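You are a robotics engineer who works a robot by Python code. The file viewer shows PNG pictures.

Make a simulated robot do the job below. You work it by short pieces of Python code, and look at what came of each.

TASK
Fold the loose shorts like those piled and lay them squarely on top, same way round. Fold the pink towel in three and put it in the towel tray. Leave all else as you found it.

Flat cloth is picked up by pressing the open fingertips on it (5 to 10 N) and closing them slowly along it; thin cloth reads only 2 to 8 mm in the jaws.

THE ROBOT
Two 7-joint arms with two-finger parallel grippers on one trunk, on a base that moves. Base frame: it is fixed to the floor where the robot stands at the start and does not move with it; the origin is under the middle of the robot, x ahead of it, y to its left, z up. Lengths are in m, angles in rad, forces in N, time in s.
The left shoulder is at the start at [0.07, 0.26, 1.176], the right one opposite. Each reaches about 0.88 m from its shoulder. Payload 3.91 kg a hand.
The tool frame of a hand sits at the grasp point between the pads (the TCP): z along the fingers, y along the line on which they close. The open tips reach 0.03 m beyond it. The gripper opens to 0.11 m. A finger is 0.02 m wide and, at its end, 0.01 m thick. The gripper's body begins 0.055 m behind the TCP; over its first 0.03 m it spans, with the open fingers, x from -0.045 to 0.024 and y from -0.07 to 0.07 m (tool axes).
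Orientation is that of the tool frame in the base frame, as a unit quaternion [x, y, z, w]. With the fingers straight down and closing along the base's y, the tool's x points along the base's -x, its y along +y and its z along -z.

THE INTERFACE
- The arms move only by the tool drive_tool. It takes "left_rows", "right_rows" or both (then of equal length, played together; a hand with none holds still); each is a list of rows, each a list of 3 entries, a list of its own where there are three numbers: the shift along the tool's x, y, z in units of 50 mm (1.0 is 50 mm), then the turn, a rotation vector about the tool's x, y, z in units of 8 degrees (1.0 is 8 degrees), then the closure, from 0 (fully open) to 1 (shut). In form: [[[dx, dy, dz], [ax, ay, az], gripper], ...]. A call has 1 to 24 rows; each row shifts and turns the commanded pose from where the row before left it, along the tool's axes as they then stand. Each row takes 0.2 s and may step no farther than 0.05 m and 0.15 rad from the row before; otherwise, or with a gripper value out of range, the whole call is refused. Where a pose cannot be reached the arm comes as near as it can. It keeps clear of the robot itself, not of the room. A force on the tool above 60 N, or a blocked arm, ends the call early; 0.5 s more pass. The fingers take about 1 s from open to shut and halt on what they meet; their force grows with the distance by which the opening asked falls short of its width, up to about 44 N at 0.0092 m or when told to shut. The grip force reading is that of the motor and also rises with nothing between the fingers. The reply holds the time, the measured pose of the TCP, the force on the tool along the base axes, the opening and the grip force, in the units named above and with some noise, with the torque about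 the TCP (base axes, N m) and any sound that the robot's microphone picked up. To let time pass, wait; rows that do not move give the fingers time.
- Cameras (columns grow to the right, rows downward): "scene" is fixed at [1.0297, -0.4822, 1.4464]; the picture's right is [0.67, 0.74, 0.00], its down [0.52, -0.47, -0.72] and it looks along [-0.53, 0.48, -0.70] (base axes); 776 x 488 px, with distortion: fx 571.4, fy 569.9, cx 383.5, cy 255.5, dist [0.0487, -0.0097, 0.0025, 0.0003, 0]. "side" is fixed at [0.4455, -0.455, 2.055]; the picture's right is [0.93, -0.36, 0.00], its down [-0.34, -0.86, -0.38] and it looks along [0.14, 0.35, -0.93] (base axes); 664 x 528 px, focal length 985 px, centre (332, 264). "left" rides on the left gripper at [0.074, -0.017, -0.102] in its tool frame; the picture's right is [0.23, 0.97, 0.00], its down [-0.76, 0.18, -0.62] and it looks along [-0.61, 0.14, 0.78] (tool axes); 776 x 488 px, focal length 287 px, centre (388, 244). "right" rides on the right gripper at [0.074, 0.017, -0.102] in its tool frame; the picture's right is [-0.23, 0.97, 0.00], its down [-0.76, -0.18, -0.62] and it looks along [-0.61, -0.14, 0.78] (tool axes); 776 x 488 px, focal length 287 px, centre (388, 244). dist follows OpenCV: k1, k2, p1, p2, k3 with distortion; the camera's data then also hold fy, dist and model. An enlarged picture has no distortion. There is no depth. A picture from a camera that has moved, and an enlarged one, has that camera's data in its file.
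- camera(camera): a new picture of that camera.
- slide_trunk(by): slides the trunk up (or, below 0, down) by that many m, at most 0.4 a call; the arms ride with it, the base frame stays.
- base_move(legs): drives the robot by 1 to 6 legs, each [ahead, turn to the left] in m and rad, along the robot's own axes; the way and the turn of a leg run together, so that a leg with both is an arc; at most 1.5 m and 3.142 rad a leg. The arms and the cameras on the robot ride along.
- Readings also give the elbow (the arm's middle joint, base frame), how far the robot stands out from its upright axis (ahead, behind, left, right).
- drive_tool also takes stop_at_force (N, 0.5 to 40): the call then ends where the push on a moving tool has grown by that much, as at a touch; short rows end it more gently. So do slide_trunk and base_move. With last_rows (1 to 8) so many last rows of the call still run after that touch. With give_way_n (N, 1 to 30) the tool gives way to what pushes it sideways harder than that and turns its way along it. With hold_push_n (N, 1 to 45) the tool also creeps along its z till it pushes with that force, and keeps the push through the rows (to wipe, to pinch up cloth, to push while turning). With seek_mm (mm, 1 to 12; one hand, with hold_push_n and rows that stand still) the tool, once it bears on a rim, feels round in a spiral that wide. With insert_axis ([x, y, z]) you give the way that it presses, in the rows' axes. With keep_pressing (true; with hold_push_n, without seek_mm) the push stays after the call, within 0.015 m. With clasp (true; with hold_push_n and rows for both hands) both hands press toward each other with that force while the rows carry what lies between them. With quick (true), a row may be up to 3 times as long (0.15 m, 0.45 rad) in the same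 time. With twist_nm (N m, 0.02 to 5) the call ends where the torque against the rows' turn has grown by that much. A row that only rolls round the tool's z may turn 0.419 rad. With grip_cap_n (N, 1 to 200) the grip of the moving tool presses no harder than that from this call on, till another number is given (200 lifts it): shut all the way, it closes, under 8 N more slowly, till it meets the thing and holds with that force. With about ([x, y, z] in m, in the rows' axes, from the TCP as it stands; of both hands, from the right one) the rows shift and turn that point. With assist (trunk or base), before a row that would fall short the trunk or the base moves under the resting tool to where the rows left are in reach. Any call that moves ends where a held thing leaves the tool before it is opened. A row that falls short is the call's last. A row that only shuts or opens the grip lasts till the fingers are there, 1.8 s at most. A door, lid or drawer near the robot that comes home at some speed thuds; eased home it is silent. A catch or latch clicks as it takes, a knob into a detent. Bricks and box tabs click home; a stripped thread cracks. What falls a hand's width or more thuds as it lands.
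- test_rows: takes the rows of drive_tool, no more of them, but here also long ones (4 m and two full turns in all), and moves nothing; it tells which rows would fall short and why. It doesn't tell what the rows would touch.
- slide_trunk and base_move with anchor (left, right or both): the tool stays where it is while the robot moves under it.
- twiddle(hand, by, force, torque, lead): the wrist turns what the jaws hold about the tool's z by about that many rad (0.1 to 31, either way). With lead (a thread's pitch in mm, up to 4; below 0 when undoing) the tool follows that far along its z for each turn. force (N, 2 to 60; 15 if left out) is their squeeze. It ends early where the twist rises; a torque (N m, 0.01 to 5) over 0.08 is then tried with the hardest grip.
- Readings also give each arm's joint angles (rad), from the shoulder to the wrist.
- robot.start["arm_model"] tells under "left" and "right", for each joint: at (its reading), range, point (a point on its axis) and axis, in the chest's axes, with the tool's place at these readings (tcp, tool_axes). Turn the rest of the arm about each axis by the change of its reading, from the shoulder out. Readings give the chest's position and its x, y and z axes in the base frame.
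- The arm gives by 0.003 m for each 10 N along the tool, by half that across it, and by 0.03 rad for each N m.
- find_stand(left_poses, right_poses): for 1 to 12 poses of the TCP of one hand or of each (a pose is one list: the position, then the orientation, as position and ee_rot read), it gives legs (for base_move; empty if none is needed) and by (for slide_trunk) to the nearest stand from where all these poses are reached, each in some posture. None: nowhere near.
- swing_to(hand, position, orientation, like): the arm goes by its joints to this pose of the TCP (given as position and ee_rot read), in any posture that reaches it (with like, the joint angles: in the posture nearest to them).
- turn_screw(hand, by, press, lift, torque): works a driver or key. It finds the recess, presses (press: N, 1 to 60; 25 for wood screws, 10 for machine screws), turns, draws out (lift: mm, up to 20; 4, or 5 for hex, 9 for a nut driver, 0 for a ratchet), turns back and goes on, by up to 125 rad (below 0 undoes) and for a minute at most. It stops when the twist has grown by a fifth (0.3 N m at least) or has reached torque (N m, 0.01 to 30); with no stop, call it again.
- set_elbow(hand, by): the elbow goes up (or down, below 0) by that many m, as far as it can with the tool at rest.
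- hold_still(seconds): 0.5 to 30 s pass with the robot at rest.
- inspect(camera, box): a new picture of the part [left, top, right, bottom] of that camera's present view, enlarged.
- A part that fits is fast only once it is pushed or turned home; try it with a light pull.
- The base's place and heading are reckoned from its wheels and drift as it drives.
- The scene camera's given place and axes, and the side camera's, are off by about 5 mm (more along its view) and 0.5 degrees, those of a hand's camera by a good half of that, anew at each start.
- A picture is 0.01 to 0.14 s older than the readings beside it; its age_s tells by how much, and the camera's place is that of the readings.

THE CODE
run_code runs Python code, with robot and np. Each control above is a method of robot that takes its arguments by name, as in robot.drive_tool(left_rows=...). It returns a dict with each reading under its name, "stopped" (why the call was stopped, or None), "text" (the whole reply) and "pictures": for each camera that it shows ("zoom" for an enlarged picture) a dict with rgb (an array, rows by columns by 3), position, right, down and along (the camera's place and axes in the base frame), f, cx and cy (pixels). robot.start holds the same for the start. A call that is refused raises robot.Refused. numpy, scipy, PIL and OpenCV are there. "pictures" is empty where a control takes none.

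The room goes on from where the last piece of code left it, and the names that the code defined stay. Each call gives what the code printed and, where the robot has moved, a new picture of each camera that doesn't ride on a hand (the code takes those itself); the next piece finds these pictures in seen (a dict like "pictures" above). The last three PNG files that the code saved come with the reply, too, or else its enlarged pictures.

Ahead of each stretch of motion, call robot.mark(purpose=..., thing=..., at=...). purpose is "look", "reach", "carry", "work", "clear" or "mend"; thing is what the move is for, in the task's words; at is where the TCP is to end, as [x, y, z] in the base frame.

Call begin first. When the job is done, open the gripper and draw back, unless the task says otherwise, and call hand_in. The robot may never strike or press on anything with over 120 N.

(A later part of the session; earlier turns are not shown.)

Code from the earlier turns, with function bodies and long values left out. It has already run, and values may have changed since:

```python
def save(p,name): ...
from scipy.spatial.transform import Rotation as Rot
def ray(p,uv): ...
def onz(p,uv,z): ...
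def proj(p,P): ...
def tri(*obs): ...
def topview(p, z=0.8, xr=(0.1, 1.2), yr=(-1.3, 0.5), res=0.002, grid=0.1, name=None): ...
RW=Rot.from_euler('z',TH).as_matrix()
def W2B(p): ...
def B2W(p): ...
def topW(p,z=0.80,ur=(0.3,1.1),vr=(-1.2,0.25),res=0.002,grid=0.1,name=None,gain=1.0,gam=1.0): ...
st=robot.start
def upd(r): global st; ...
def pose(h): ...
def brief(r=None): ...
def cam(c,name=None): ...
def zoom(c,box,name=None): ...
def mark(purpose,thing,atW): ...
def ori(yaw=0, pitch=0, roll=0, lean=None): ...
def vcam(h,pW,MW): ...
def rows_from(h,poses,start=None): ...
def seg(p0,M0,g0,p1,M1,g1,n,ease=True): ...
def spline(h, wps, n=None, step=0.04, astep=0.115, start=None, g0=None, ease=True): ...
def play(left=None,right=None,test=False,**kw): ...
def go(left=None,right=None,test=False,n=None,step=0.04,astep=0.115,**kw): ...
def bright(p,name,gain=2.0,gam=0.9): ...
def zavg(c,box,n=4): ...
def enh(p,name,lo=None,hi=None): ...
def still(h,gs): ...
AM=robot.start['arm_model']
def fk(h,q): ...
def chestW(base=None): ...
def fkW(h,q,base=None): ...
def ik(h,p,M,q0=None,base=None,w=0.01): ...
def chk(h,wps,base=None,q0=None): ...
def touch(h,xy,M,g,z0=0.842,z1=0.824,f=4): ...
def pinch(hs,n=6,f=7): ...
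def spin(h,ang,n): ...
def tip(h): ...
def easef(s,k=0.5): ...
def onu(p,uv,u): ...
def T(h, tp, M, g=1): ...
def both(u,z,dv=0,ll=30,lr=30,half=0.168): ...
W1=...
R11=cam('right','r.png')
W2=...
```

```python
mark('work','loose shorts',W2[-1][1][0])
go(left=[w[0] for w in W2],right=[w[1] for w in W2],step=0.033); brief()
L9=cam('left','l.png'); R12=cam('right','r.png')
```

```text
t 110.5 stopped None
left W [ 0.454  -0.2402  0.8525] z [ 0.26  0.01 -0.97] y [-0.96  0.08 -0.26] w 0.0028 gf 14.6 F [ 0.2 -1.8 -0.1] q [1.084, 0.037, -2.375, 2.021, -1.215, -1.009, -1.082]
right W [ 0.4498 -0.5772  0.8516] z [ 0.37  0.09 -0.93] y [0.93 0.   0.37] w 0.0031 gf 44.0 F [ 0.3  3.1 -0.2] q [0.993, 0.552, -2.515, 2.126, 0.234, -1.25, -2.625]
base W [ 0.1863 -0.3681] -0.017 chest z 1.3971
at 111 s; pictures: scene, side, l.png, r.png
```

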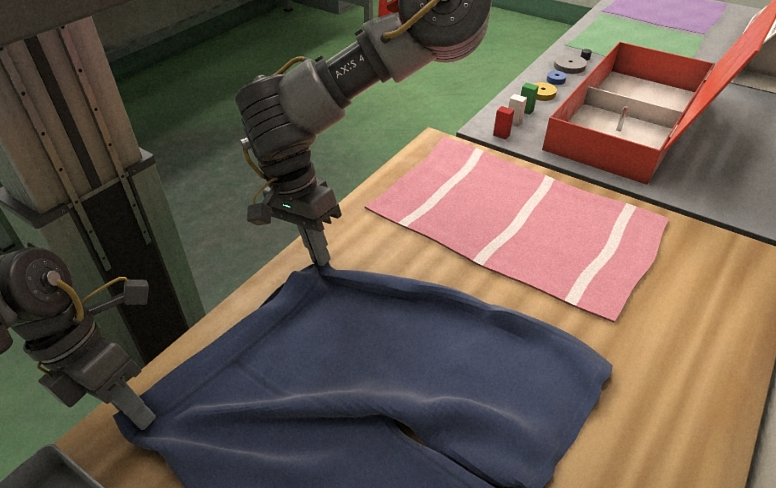

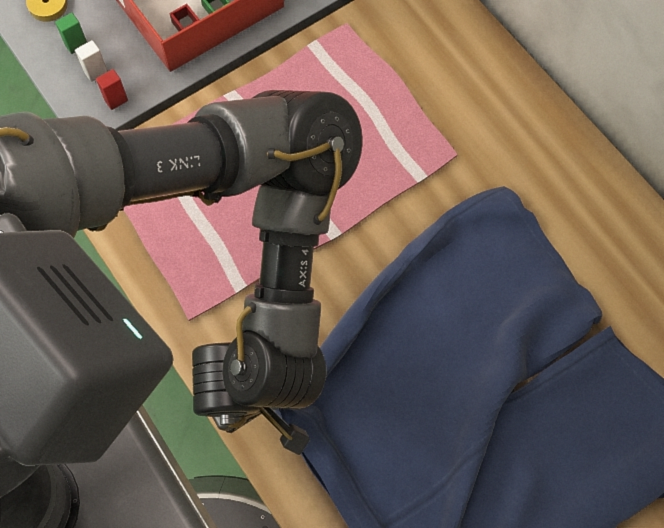

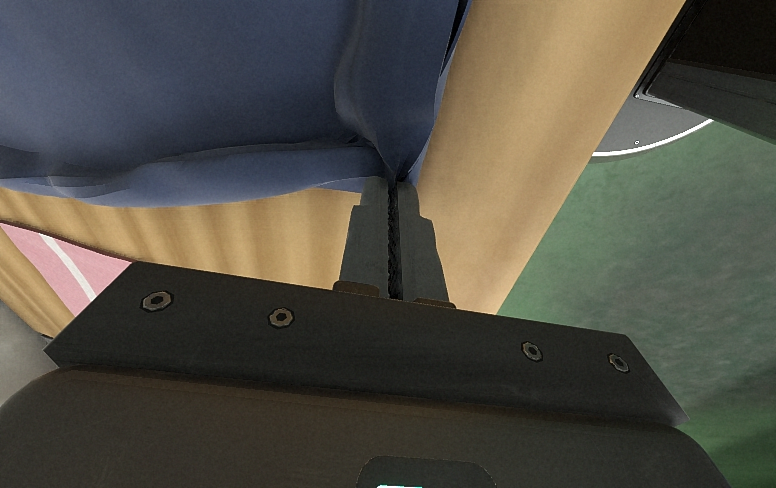

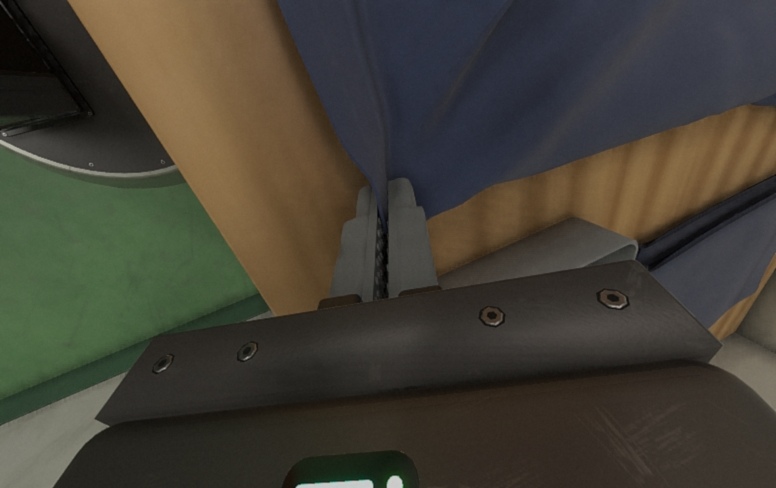

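```python
def mapS(box=None,name='t1.png',c='side',ur=(0.36,1.06),vr=(-0.80,0.0),z=0.808,res=0.001,gain=1.9,n=2):
    p=zavg(c,box,n) if box is not None else cam(c)
    topW(p,z=z,ur=ur,vr=vr,res=res,name=name,gain=gain,grid=0.05); return p
Ps=mapS([250,150,664,528],'t1.png')
Pc=mapS([90,230,640,488],'t2.png',c='scene',gain=2.2)
enh(Pc,'z1.png')
```

```text
at 111 s; pictures: t1.png, t2.png, z1.png
```

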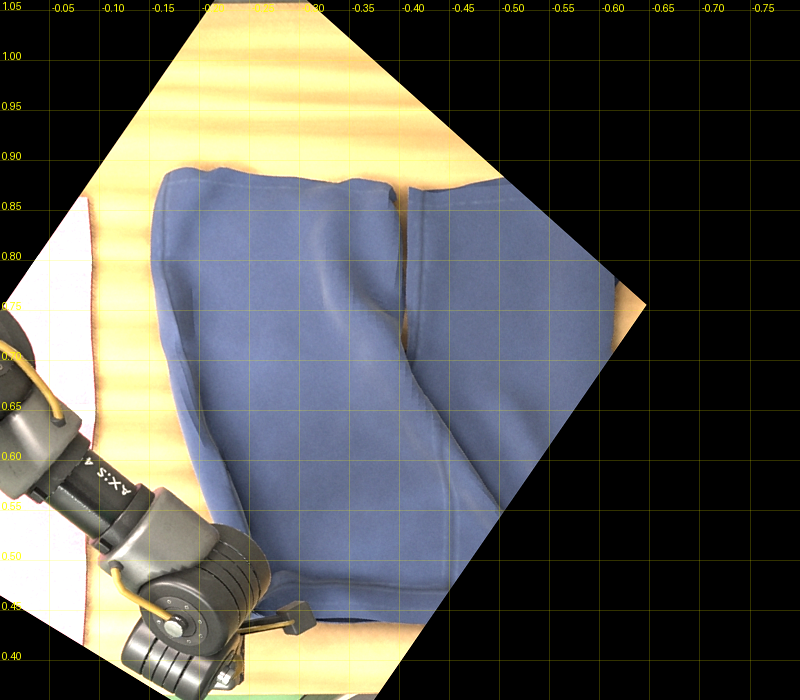

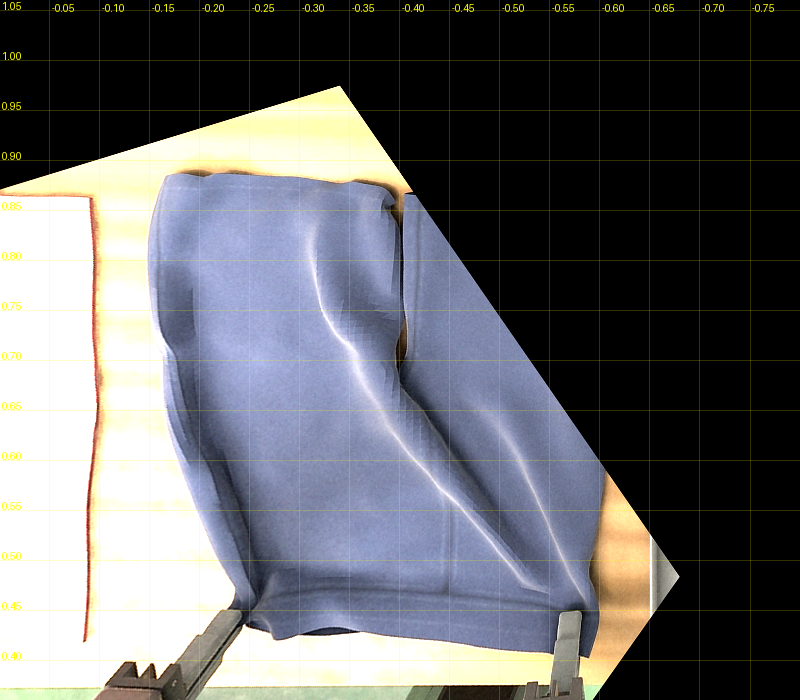

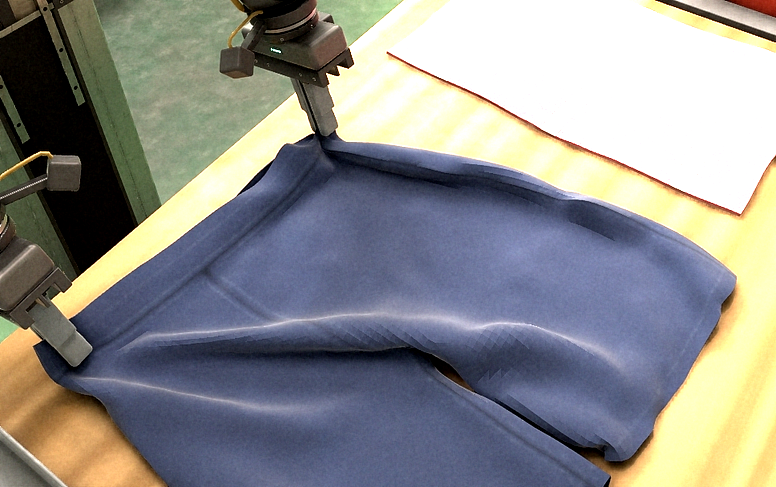

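```python
pl,Ml_=pose('left'); pr,Mr_=pose('right')
mark('clear','loose shorts',pr-0.06*Mr_[:,2])
play(left=[(pl,Ml_,0.78)],right=[(pr,Mr_,0.78)])
Lw=[(pl-0.05*Ml_[:,2],Ml_,0.7),((0.50,-0.13,1.02),ori(120,0),0.6)]
Rw=[(pr-0.055*Mr_[:,2],Mr_,0.72),((0.52,-0.60,1.02),ori(-120,0),0.6),((0.74,-0.62,1.08),ori(-180,-12),0.55)]
chk('left',Lw); chk('right',Rw)
r=go(left=Lw,right=Rw,test=True)
if 'every row' in r['text']:
    mark('reach','loose shorts',[0.86,-0.59,0.84])
    go(left=Lw,right=Rw); brief()
    R13=cam('right','r.png')
    Ps=mapS([250,150,664,528],'t1.png')
    topW(R13,z=0.808,ur=(0.36,1.06),vr=(-0.95,-0.15),res=0.001,name='t2.png',gain=2.0,grid=0.05)
```

```text
left [ 0.441 -0.241  0.901] q [ 1.18 -0.14 -2.46  2.21 -1.42 -0.95 -0.63] err 0.000 0.00 elbow [ 0.59 -0.19  1.23]
left [ 0.5  -0.13  1.02] q [ 1.59  0.55 -2.22  2.45 -1.12 -0.47 -0.82] err 0.000 0.00 elbow [0.6  0.06 1.38]
right [ 0.429 -0.582  0.902] q [ 1.13  0.46 -2.52  2.32 -0.41 -1.4  -1.92] err 0.000 0.00 elbow [ 0.55 -0.79  1.22]
right [ 0.52 -0.6   1.02] q [ 1.79  0.35 -2.52  2.35 -0.75 -0.39 -0.91] err 0.000 0.00 elbow [ 0.61 -0.75  1.45]
right [ 0.74 -0.62  1.08] q [ 1.88  0.45 -2.35  1.8  -0.83 -0.07 -0.29] err 0.000 0.00 elbow [ 0.59 -0.78  1.48]
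right hand would fall short: row 2, 3, 4, 5 (row 2: joint 3, 7 at its end (1 is at the shoulder); short by 0.021 m and 0.0 rad; another posture of the arm reaches the last pose; with assist the robot looks for a place from which the rows are in reach)
at 112 s; pictures: scene, side
```

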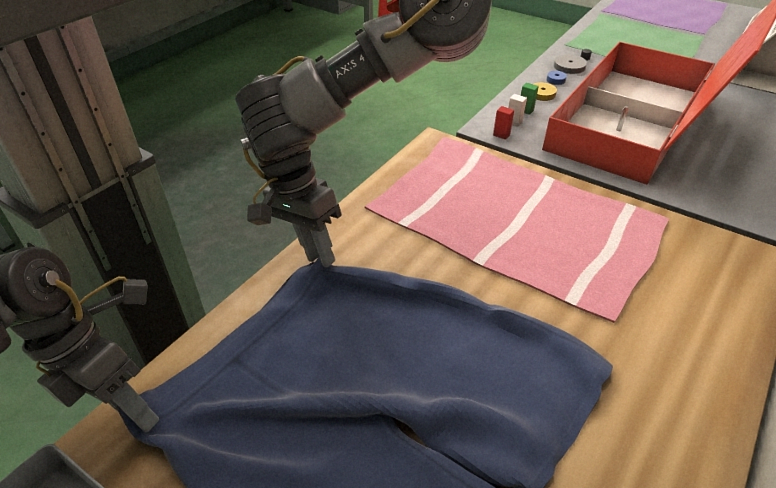

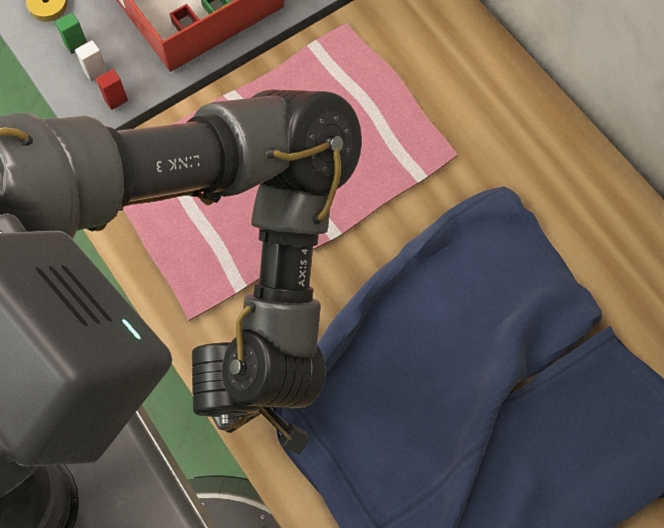

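```python
pr,Mr_=pose('right'); tr=tip('right'); print(tr)
for ln,yw,du in [(14,-95,-0.016),(10,-100,-0.015),(5,-100,-0.012)]:
    Rw=[T('right',tr+np.array([du,0,0.05]),ori(yw,-3,lean=(0,ln)),0.72),((0.52,-0.59,1.02),ori(-125,0),0.6),((0.74,-0.62,1.08),ori(-180,-12),0.55)]
    r=go(left=Lw,right=Rw,test=True)
    if 'every row' in r['text']: break
if 'every row' in r['text']:
    mark('reach','loose shorts',[0.86,-0.59,0.84])
    go(left=Lw,right=Rw); brief()
    R13=cam('right','r.png')
    Ps=mapS([250,150,664,528],'t1.png')
    topW(R13,z=0.808,ur=(0.36,1.06),vr=(-0.95,-0.15),res=0.001,name='t2.png',gain=2.0,grid=0.05)
```

```text
[ 0.4605 -0.5752  0.824 ]
every row is in reach
t 116.5 stopped None
left W [ 0.5006 -0.1301  1.0201] z [ 0. -0. -1.] y [-0.87 -0.5  -0.  ] w 0.0428 gf 0.1 F [-0.5 -0.2  0.4] q [1.6, 0.541, -2.239, 2.449, -1.094, -0.471, -0.82]
right W [ 0.7393 -0.6207  1.0802] z [ 0.21  0.   -0.98] y [-0.01 -1.   -0.  ] w 0.0482 gf 0.0 F [0.2 0.8 0.1] q [1.719, 0.553, -2.039, 1.784, -1.084, -0.15, -0.377]
base W [ 0.1863 -0.3681] -0.017 chest z 1.3972
at 117 s; pictures: scene, side, r.png, t1.png, t2.png
```

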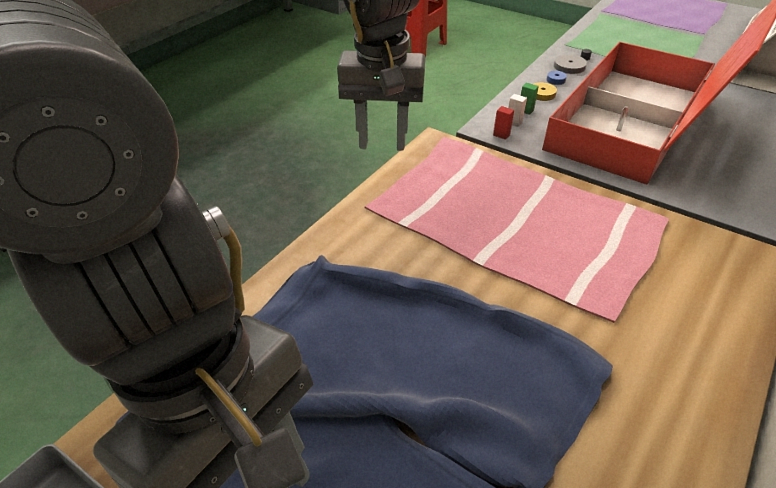

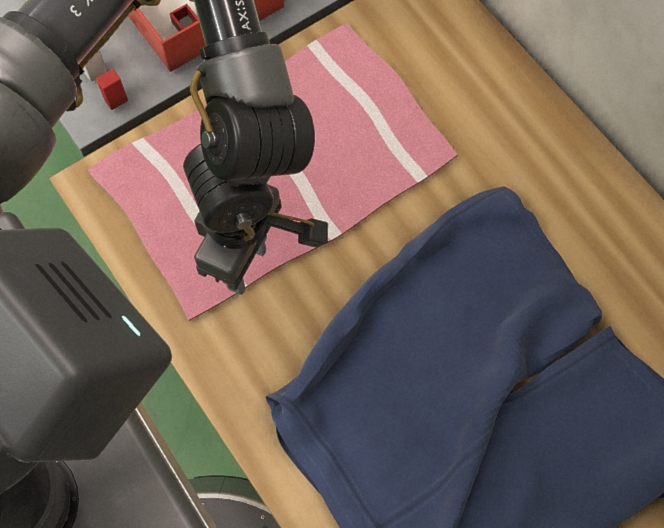

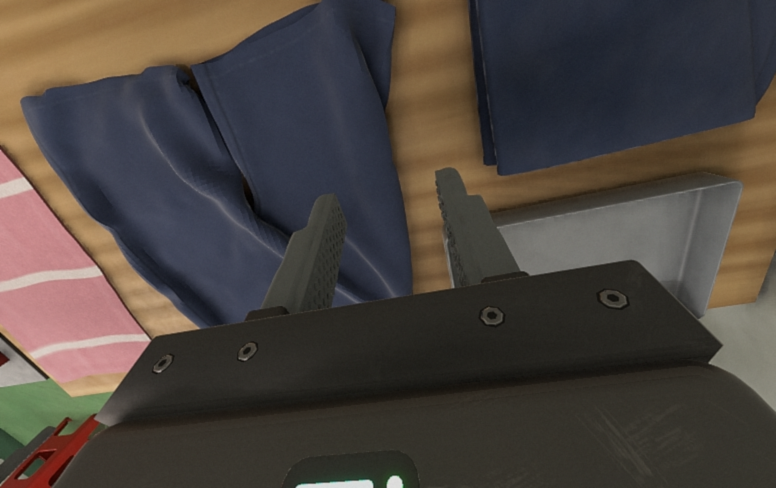

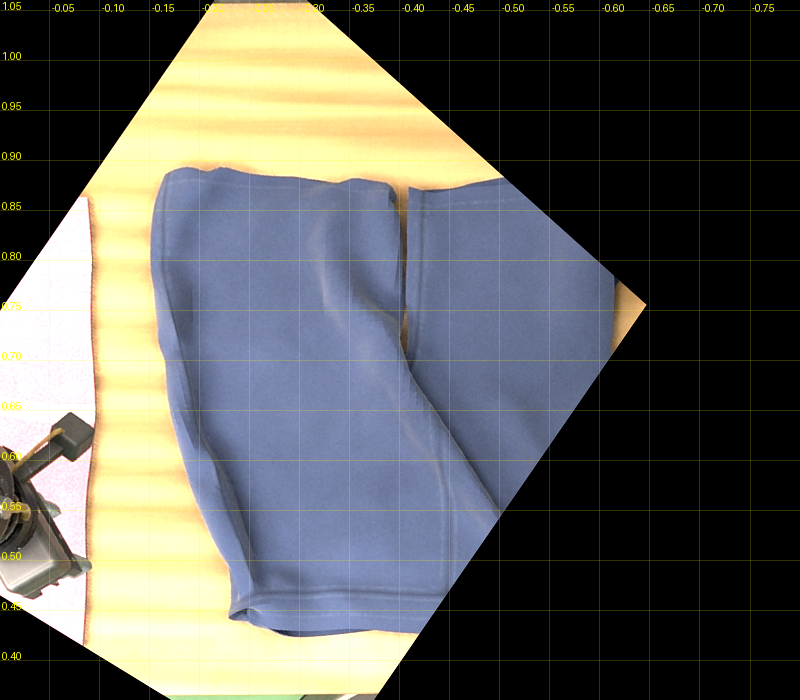

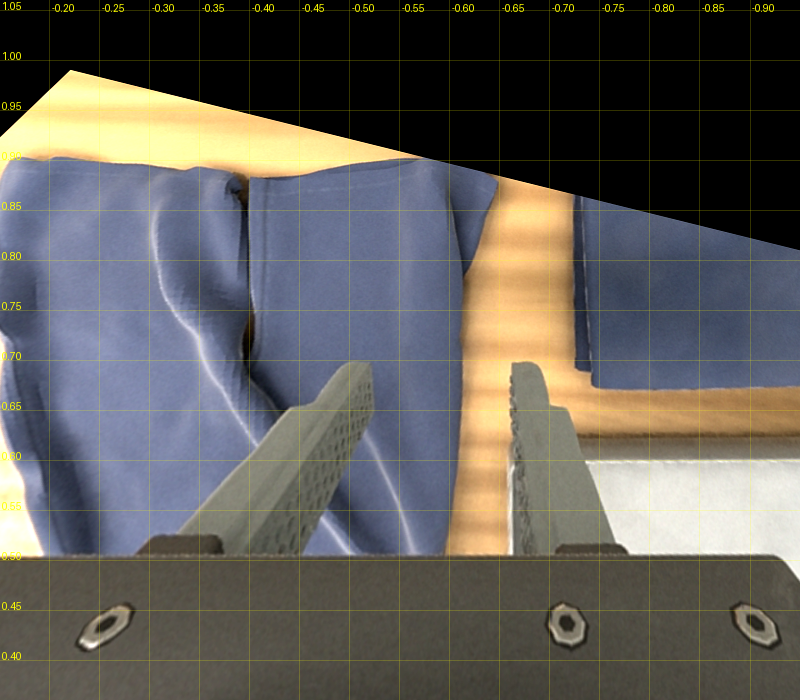

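```python
def chain(h,wps,base,q0,sub=3):
    q=np.array(q0,float); worst=(0,0); lo,hi=np.array(AM[h]['range']).T; marg=9; qs=[]
    prev=None
    for w in wps:
        ws=[w] if prev is None else seg(prev[0],prev[1],0,w[0],w[1],0,sub,ease=False)
        for x in ws:
            q,e1,e2=ik(h,np.array(x[0],float),x[1],q,base); worst=(max(worst[0],e1),max(worst[1],e2))
        qs.append(q); prev=w
    return worst,qs
foldL=[T('left',(0.86,-0.16,0.803),ori(180,-20)),T('left',(0.865,-0.12,0.83),ori(180,-25)),T('left',(0.865,-0.39,1.06),ori(180,-35)),T('left',(0.865,-0.68,0.83),ori(180,-40))]
foldR=[T('right',(0.45,-0.25,0.803),ori(180,0)),T('right',(0.45,-0.20,0.83),ori(180,0)),T('right',(0.45,-0.39,0.98),ori(180,0)),T('right',(0.45,-0.57,0.83),ori(180,0,lean=(90,20)))]
legR=[T('right',(0.865,-0.63,0.803),ori(180,-12)),T('right',(0.875,-0.69,0.82),ori(180,-12))]
qL=st['left_joint angles']; qR=st['right_joint angles']
for b in [(0.22,-0.52,0,1.2),(0.22,-0.52,0,1.28),(0.20,-0.52,-0.1,1.2),(0.22,-0.55,0,1.2),(0.22,-0.50,-0.1,1.2),(0.186,-0.368,-0.3,1.2)]:
    a,qa=chain('left',foldL,b,qL); c,qc=chain('right',foldR,b,qR); d,qd=chain('right',legR,b,qR)
    print(b,np.round(a,3),np.round(c,3),np.round(d,3)); print('  L',qa[0].round(2),qa[-1].round(2)); print('  R',qc[1].round(2),qc[2].round(2),qc[-1].round(2),qd[-1].round(2))
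def P7(w): return [float(x) for x in W2B(w[0])]+[float(x) for x in Rot.from_matrix(RW@w[1]).as_quat()]
r=robot.find_stand(left_poses=[P7(w) for w in foldL],right_poses=[P7(w) for w in foldR]); print(r['text'])
```

```text
(0.22, -0.52, 0, 1.2) [0.    0.002] [0.08  0.526] [0. 0.]
  L [ 1.61  0.7  -2.11  1.47 -0.81 -0.17 -0.8 ] [ 1.1  -0.35 -1.25  0.84 -0.79 -1.19 -1.13]
  R [ 1.04 -0.35 -1.53  1.59 -1.22 -0.5   0.13] [ 2.01 -0.35 -1.59  2.06 -1.11  0.26  0.91] [ 1.82 -0.16 -2.52  2.46 -0.3  -0.62  0.47] [ 1.62  0.24 -2.07  1.25 -1.01  0.01 -0.52]
(0.22, -0.52, 0, 1.28) [0.003 0.013] [0.07  0.437] [0. 0.]
  L [ 1.44  0.64 -2.14  1.32 -0.66 -0.18 -0.86] [ 0.92 -0.35 -1.29  0.74 -0.26 -1.11 -1.59]
  R [ 0.19 -0.35 -1.38  1.55  0.02 -1.6  -1.75] [ 0.1  -0.24 -1.17  2.13  0.   -1.96 -1.96] [ 0.41  0.36 -1.7   2.39  1.42 -1.88 -2.73] [ 1.48  0.19 -2.14  1.1  -0.89 -0.01 -0.57]
(0.2, -0.52, -0.1, 1.2) [0. 0.] [0.089 0.588] [0. 0.]
  L [ 1.62  0.83 -2.13  1.49 -0.8  -0.17 -0.81] [ 1.4  -0.35 -1.85  0.79 -1.06 -0.62 -0.38]
  R [ 0.95 -0.35 -1.51  1.58 -1.17 -0.58 -0.06] [ 1.99 -0.35 -1.59  1.99 -1.1   0.26  0.76] [ 1.58  0.06 -2.08  2.46 -0.9  -0.57  0.51] [ 1.61  0.01 -2.17  0.95 -0.96  0.2  -0.62]
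(0.22, -0.55, 0, 1.2) [0.    0.001] [0.091 0.591] [0. 0.]
  L [ 1.61  0.75 -2.12  1.45 -0.79 -0.14 -0.86] [ 1.35 -0.35 -1.72  0.88 -1.08 -0.76 -0.47]
  R [ 0.97 -0.35 -1.51  1.56 -1.15 -0.57  0.01] [ 1.99 -0.35 -1.59  2.   -1.08  0.25  0.87] [ 1.89 -0.32 -2.52  2.46 -0.24 -0.67  0.6 ] [ 1.62  0.17 -2.07  1.21 -1.03  0.02 -0.48]
(0.22, -0.5, -0.1, 1.2) [0.    0.001] [0.083 0.558] [0. 0.]
  L [ 1.62  0.83 -2.12  1.6  -0.83 -0.24 -0.73] [ 1.29 -0.35 -1.57  0.78 -1.08 -0.88 -0.57]
  R [ 0.96 -0.35 -1.52  1.63 -1.23 -0.57  0.03] [ 2.03 -0.35 -1.59  2.08 -1.07  0.25  0.85] [ 1.83 -0.14 -2.52  2.46 -0.28 -0.59  0.35] [ 1.62  0.11 -2.11  1.11 -0.98  0.1  -0.6 ]
(0.186, -0.368, -0.3, 1.2) [0.015 0.064] [0.056 0.381] [0.004 0.022]
  L [ 1.62  0.82 -2.11  1.68 -0.92 -0.34 -0.45] [ 1.08 -0.35 -1.07  0.59 -0.26 -1.18 -1.59]
  R [ 1.1  -0.35 -1.56  1.74 -1.41 -0.41  0.11] [ 1.86 -0.28 -1.48  2.19 -1.41  0.23  0.63] [ 1.32  0.57 -1.66  2.39 -1.21 -0.27 -0.15] [ 1.48 -0.2  -2.52  0.32 -0.8   0.69 -0.9 ]
legs: None
by: None
at 117 s; pictures: scene, side
```

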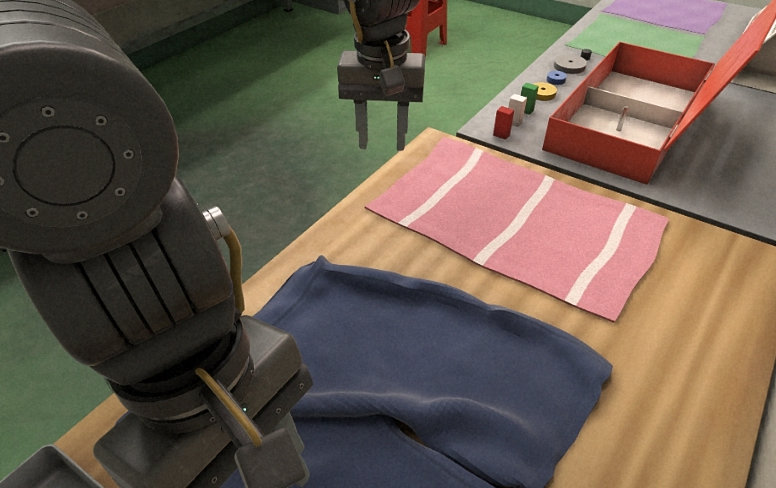

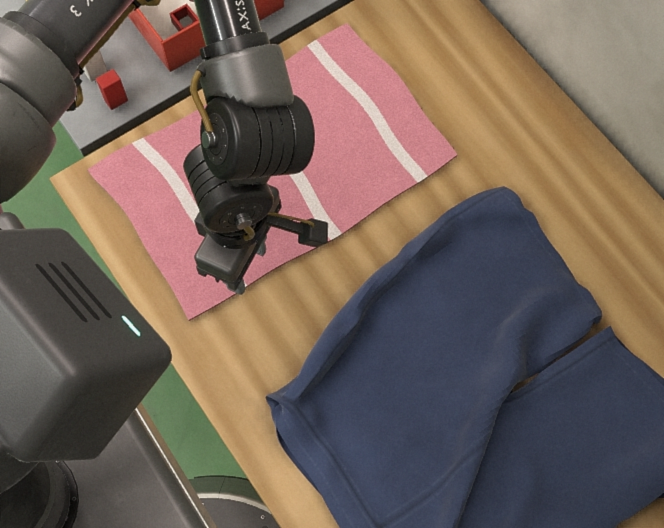

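```python
def rotW(w,c,a):
    Rz=Rot.from_euler('z',a).as_matrix(); c=np.array([c[0],c[1],0])
    return (c+Rz@(np.array(w[0])-c),Rz@w[1])+tuple(w[2:])
def foldplan(bu,h0,h1,bv=-0.368):
    A_L=[T('left',(0.855,-0.16,0.803),ori(180,-30)),T('left',(0.86,-0.12,0.83),ori(180,-32)),T('left',(0.85,-0.20,0.99),ori(180+10,-38))]
    A_R=[T('right',(0.455,-0.25,0.803),ori(180,0)),T('right',(0.455,-0.205,0.83),ori(180,0)),T('right',(0.45,-0.31,0.95),ori(180+10,0))]
    B_L=[rotW(A_L[-1],(bu,bv),h1-h0),T('left',(0.865,-0.685,0.83),ori(172,-42))]
    B_R=[rotW(A_R[-1],(bu,bv),h1-h0),T('right',(0.455,-0.57,0.83),ori(180,0,lean=(90,20)))]
    return A_L,A_R,B_L,B_R
qL=[1.6,0.7,-2.1,1.47,-0.8,-0.17,-0.8]; qR=[1.6,0.0,-2.0,2.1,-1.1,-0.2,0.0]
for bu,z,h0,h1 in [(0.186,1.25,0.25,-0.35),(0.186,1.2,0.25,-0.35),(0.186,1.2,0.3,-0.4),(0.16,1.2,0.25,-0.4),(0.186,1.15,0.25,-0.4)]:
    A_L,A_R,B_L,B_R=foldplan(bu,h0,h1)
    a,qa=chain('left',A_L,(bu,-0.368,h0,z),qL); b,qb=chain('left',B_L,(bu,-0.368,h1,z),qa[-1])
    c,qc=chain('right',A_R,(bu,-0.368,h0,z),qR); d,qd=chain('right',B_R,(bu,-0.368,h1,z),qc[-1])
    print((bu,z,h0,h1),np.round([a,b,c,d],3).tolist(),B_L[0][0].round(3),B_R[0][0].round(3))
    print('  L',qa[0].round(2),qa[-1].round(2),qb[-1].round(2)); print('  R',qc[1].round(2),qc[2].round(2),qd[-1].round(2))
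```

```text
(0.186, 1.25, 0.25, -0.35) [[0.0, 0.0], [0.004, 0.016], [0.0, 0.0], [0.0, 0.0]] [ 0.812 -0.597  1.014] [ 0.437 -0.469  0.98 ]
  L [ 1.41  0.03 -2.06  1.04 -0.7  -0.29 -0.77] [ 1.71 -0.   -1.88  1.36 -1.11 -0.44 -0.3 ] [ 1.05 -0.35 -1.14  0.44 -0.18 -0.99 -1.68]
  R [ 1.44 -0.35 -1.92  1.76 -1.29 -0.18  0.79] [ 1.71 -0.17 -1.71  2.35 -1.36 -0.02  1.01] [ 1.3   0.51 -1.82  2.23 -1.05 -0.32 -0.35]
(0.186, 1.2, 0.25, -0.35) [[0.0, 0.0], [0.0, 0.001], [0.0, 0.0], [0.0, 0.0]] [ 0.812 -0.597  1.014] [ 0.437 -0.469  0.98 ]
  L [ 1.51  0.06 -2.02  1.15 -0.79 -0.28 -0.71] [ 1.81  0.   -1.86  1.38 -1.16 -0.35 -0.27] [ 1.21 -0.35 -1.29  0.44 -0.61 -0.97 -1.22]
  R [ 1.57 -0.35 -1.85  1.85 -1.3  -0.08  0.87] [ 1.84 -0.14 -1.6   2.38 -1.33  0.13  1.04] [ 1.38  0.52 -1.73  2.33 -1.15 -0.24 -0.2 ]
(0.186, 1.2, 0.3, -0.4) [[0.0, 0.0], [0.0, 0.001], [0.0, 0.0], [0.0, 0.0]] [ 0.786 -0.658  1.014] [ 0.425 -0.494  0.98 ]
  L [ 1.5  -0.02 -2.03  1.07 -0.78 -0.24 -0.75] [ 1.8  -0.07 -1.85  1.31 -1.14 -0.33 -0.32] [ 1.33 -0.35 -1.67  0.41 -0.89 -0.68 -0.73]
  R [ 1.6  -0.32 -1.88  1.9  -1.26 -0.08  0.93] [ 1.87 -0.11 -1.63  2.43 -1.28  0.12  1.1 ] [ 1.43  0.46 -1.78  2.28 -1.09 -0.21 -0.23]
(0.16, 1.2, 0.25, -0.4) [[0.0, 0.0], [0.0, 0.001], [0.0, 0.0], [0.0, 0.0]] [ 0.795 -0.643  1.014] [ 0.426 -0.497  0.98 ]
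  L [ 1.49 -0.   -2.05  0.98 -0.76 -0.19 -0.77] [ 1.8  -0.04 -1.88  1.24 -1.11 -0.31 -0.36] [ 1.27 -0.35 -1.39  0.28 -0.66 -0.8  -1.14]
  R [ 1.6  -0.31 -1.88  1.82 -1.26 -0.05  0.8 ] [ 1.86 -0.08 -1.65  2.34 -1.3   0.14  0.92] [ 1.46  0.43 -1.8   2.19 -1.06 -0.16 -0.29]
(0.186, 1.15, 0.25, -0.4) [[0.0, 0.0], [0.0, 0.001], [0.0, 0.0], [0.0, 0.0]] [ 0.8   -0.628  1.014] [ 0.431 -0.482  0.98 ]
  L [ 1.6   0.08 -1.99  1.23 -0.87 -0.26 -0.66] [ 1.9   0.   -1.84  1.38 -1.2  -0.26 -0.26] [ 1.47 -0.35 -1.82  0.52 -1.06 -0.53 -0.48]
  R [ 1.72 -0.35 -1.79  1.92 -1.27  0.04  0.94] [ 1.98 -0.09 -1.51  2.39 -1.28  0.29  1.04] [ 1.51  0.46 -1.67  2.36 -1.17 -0.1  -0.11]
at 117 s; pictures: none, as the robot has not moved
```

```python
Lw=[T('left',(0.472,-0.285,1.06),ori(165,0),0.87)]
Rw=[T('right',(0.865,-0.628,1.075),ori(-180,-22),0.87)]
b=(0.1863,-0.3681,-0.017,1.397)
chk('left',Lw+[T('left',(0.465,-0.225,1.0),ori(165,0))]); chk('right',Rw+[T('right',(0.875,-0.685,1.0),ori(-180,-22))])
r=go(left=Lw,right=Rw,test=True)
if 'every row' in r['text']:
    mark('reach','loose shorts',[0.857,-0.63,0.835])
    go(left=Lw,right=Rw)
    upd(robot.slide_trunk(by=-0.197)); brief()
    R14=cam('right','r.png'); L10=cam('left')
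    Zr=zavg('right',[200,0,600,260],n=2)
    topW(Zr,z=0.808,ur=(0.74,0.95),vr=(-0.76,-0.50),res=0.0004,name='t1.png',gain=2.0,grid=0.02)
    topW(L10,z=0.808,ur=(0.38,0.60),vr=(-0.45,-0.15),res=0.0004,name='t2.png',gain=1.6,grid=0.02)
```

```text
left [ 0.472 -0.285  1.09 ] q [ 1.88 -0.07 -2.14  2.46 -0.95 -0.23  0.56] err 0.000 0.00 elbow [ 0.62 -0.17  1.49]
left [ 0.465 -0.225  1.03 ] q [ 1.81 -0.08 -2.52  2.46 -0.68 -0.49  0.37] err 0.002 0.01 elbow [ 0.63 -0.16  1.46]
right [ 0.854 -0.628  1.103] q [ 1.72  0.46 -2.06  1.42 -0.95 -0.12 -0.61] err 0.000 0.00 elbow [ 0.6  -0.78  1.44]
right [ 0.864 -0.685  1.028] q [ 1.59  0.51 -2.13  1.27 -0.77 -0.1  -0.78] err 0.000 0.00 elbow [ 0.59 -0.8   1.39]
every row is in reach
t 122.2 stopped None
left W [ 0.4719 -0.2849  0.8936] z [-0.    0.01 -1.  ] y [-0.26 -0.97 -0.  ] w 0.0139 gf 0.0 F [-0.3  0.1  0.3] q [1.81, -0.035, -2.066, 2.463, -1.058, -0.213, 0.564]
right W [ 0.8536 -0.628   0.9073] z [ 0.38 -0.   -0.93] y [ 0.   -1.    0.01] w 0.0141 gf 0.1 F [-0.3  1.   0.2] q [1.723, 0.459, -2.063, 1.426, -0.948, -0.127, -0.611]
base W [ 0.1863 -0.3681] -0.017 chest z 1.2022
at 122 s; pictures: scene, side, r.png, t1.png, t2.png
```

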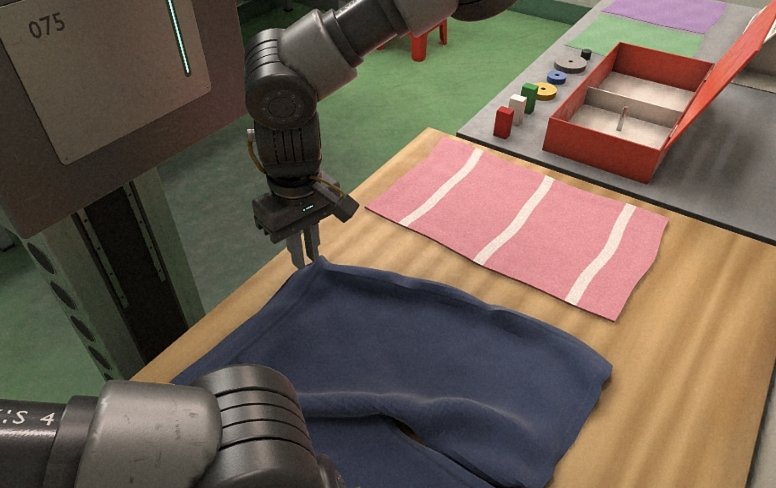

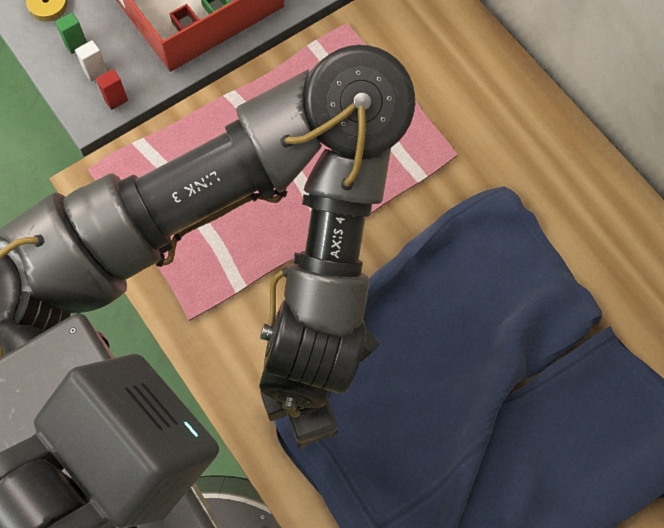

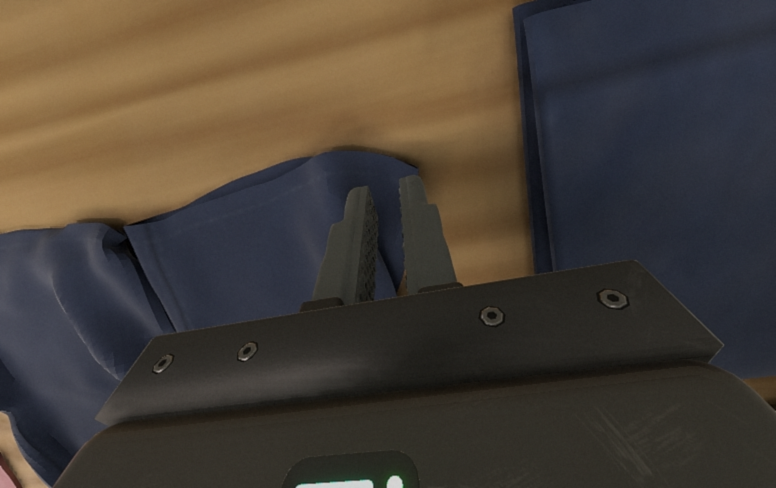

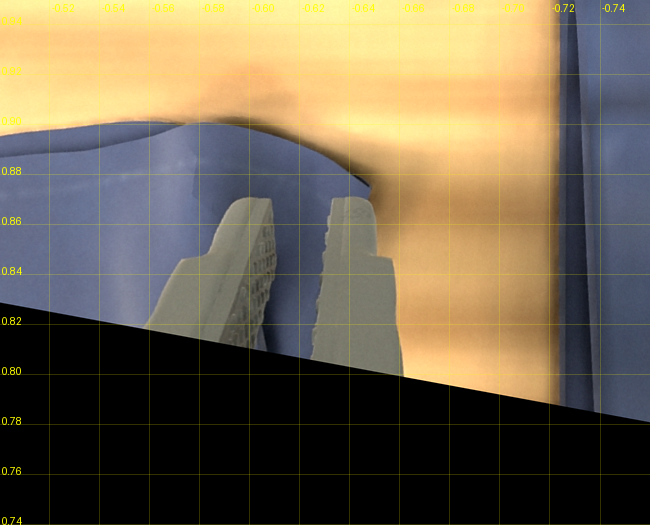

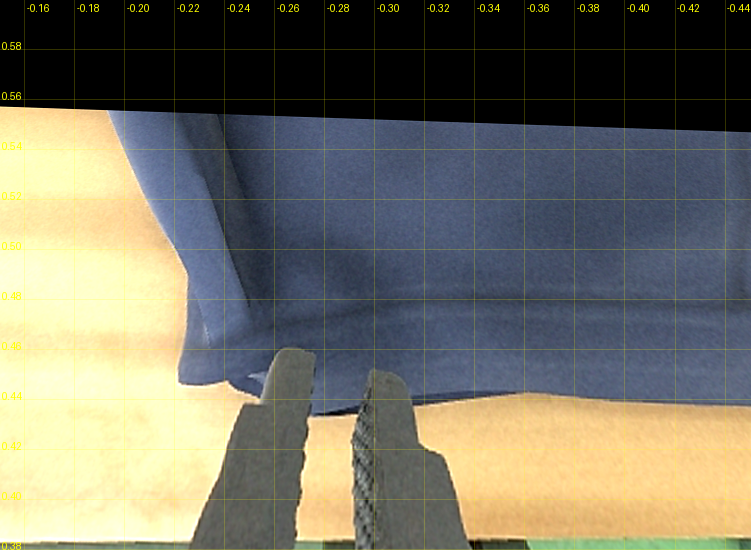

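```python
Ml_=ori(165,6); Mr_=ori(-180,-22)
Lw=[T('left',(0.470,-0.287,0.809),Ml_,0.87)]; Rw=[T('right',(0.874,-0.625,0.811),Mr_,0.87)]
Ls=T('left',(0.466,-0.225,0.809),Ml_,0.87); Rs=T('right',(0.886,-0.672,0.811),Mr_,0.87)
r=go(left=Lw+[Ls],right=Rw+[Rs],test=True)
if 'every row' in r['text']:
    go(left=Lw,right=Rw,step=0.02); brief()
    mark('work','loose shorts',Rs[0])
    pl,Ml1=pose('left'); pr,Mr1=pose('right')
    PL=[(pl,Ml1,0.87)]*2+seg(pl,Ml1,0.87,pl+(Ls[0]-Lw[0][0]),Ml1,0.87,8,ease=False)
    PR=[(pr,Mr1,0.87)]*2+seg(pr,Mr1,0.87,pr+(Rs[0]-Rw[0][0]),Mr1,0.87,8,ease=False)
    play(left=PL,right=PR,hold_push_n=3.5); brief()
    R15=cam('right','r.png'); L11=cam('left','l.png')
    Ps=mapS([250,150,664,528],'t1.png')
```

```text
every row is in reach
t 123.6 stopped None
left W [ 0.4727 -0.288   0.8382] z [-0.1   0.02 -0.99] y [-0.26 -0.97  0.  ] w 0.0139 gf 0.0 F [-0.2 -0.3  0.3] q [1.649, 0.0, -2.138, 2.3, -1.037, -0.211, 0.374]
right W [ 0.8623 -0.6253  0.8388] z [ 0.37  0.   -0.93] y [ 0. -1. -0.] w 0.0141 gf 0.0 F [-0.   0.8  0.3] q [1.585, 0.414, -2.082, 1.288, -0.843, -0.148, -0.682]
base W [ 0.1863 -0.3681] -0.017 chest z 1.2022
t 126.1 stopped None
left W [ 0.4681 -0.2273  0.834 ] z [-0.1   0.02 -1.  ] y [-0.26 -0.97  0.01] w 0.0139 gf 0.3 F [ 1.  -2.7  3.6] q [1.63, 0.157, -2.203, 2.416, -1.044, -0.316, 0.304]
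right W [ 0.8761 -0.6725  0.8344] z [ 0.37  0.   -0.93] y [ 0. -1. -0.] w 0.0141 gf 0.3 F [-0.4  1.6  0.9] q [1.573, 0.464, -2.1, 1.199, -0.798, -0.079, -0.794]
base W [ 0.1863 -0.3681] -0.017 chest z 1.2022
at 126 s; pictures: scene, side, r.png, l.png, t1.png
```

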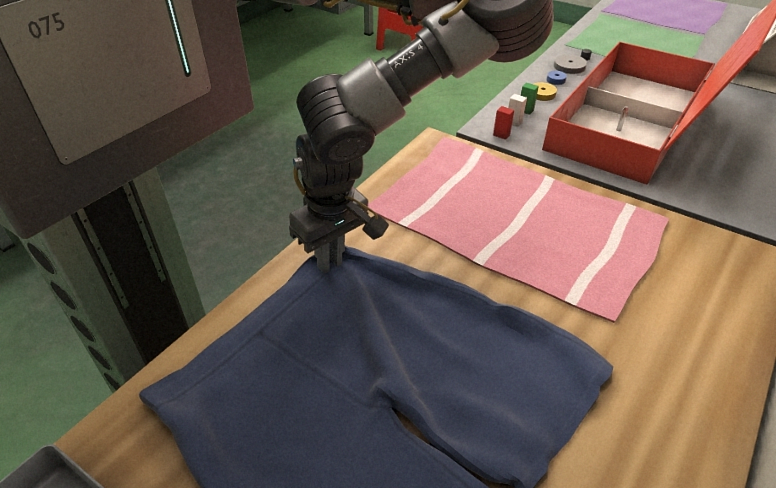

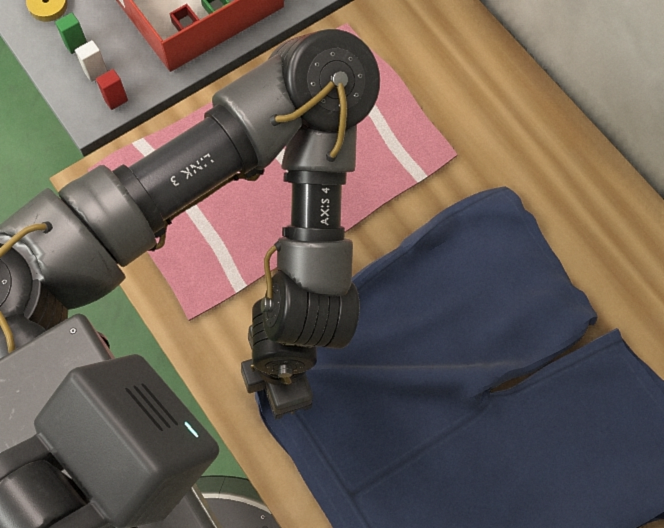

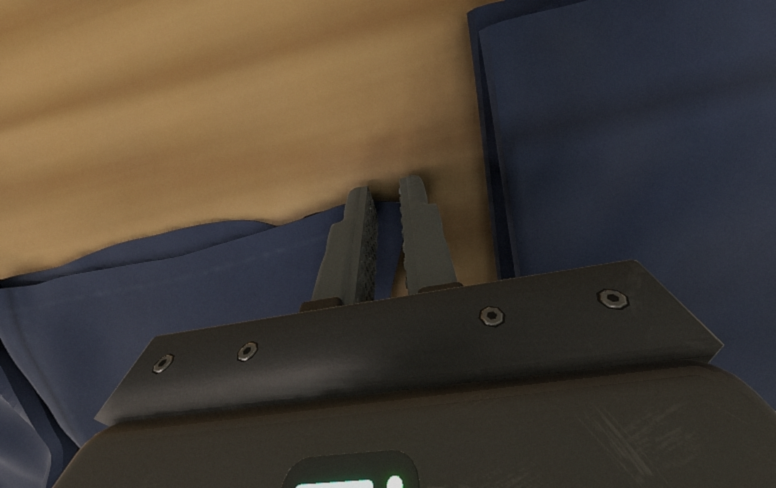

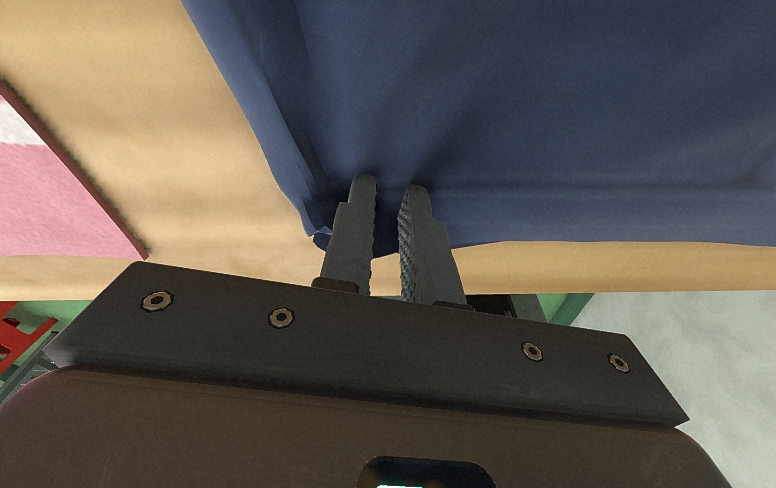

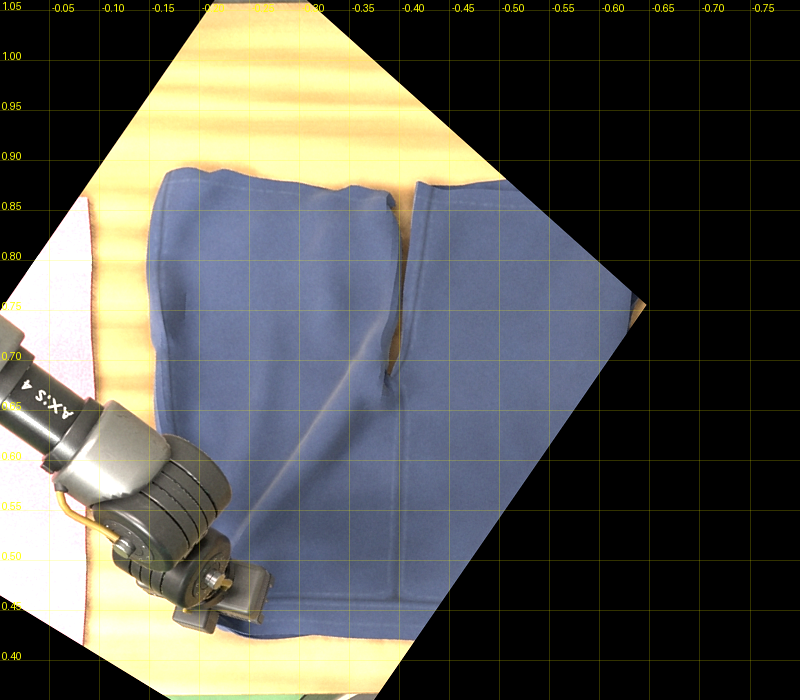

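```python
pl,Ml1=pose('left'); pr,Mr1=pose('right')
Lw=[(pl+np.array([0.02,0,0.05]),Ml1,0.87),((0.62,-0.14,0.97),ori(175,-8),0.7),((0.80,-0.12,1.02),ori(180,-25),0.5)]
Rw=[(pr+np.array([-0.005,0.005,0.05]),Mr1,0.87),((0.80,-0.62,1.07),ori(-180,-14),0.3)]
r=go(left=Lw,right=Rw,test=True)
if 'every row' in r['text']:
    mark('reach','loose shorts',[0.84,-0.16,0.83])
    go(left=Lw,right=Rw); brief()
    R16=cam('right','r.png'); L12=cam('left')
    Zr=zavg('right',[0,0,520,327],n=3)
    topW(Zr,z=0.808,ur=(0.36,1.0),vr=(-0.80,0.0),res=0.001,name='t1.png',gain=2.2,grid=0.05)
    topW(L12,z=0.808,ur=(0.36,1.0),vr=(-0.80,0.0),res=0.001,name='t2.png',gain=1.7,grid=0.05)
```

```text
every row is in reach
t 129.0 stopped None
left W [ 0.8008 -0.1195  1.0184] z [ 0.41  0.01 -0.91] y [-0.   -1.   -0.01] w 0.0547 gf 0.1 F [-0.3 -0.3 -0.5] q [2.054, 0.552, -2.155, 1.813, -1.037, -0.084, -0.333]
right W [ 0.8008 -0.6184  1.0696] z [ 0.24 -0.   -0.97] y [ 0. -1.  0.] w 0.077 gf 0.0 F [0.  0.5 0.3] q [2.066, 0.461, -2.021, 1.566, -1.234, 0.227, -0.497]
base W [ 0.1863 -0.3681] -0.017 chest z 1.1997
at 129 s; pictures: scene, side, r.png, t1.png, t2.png
```

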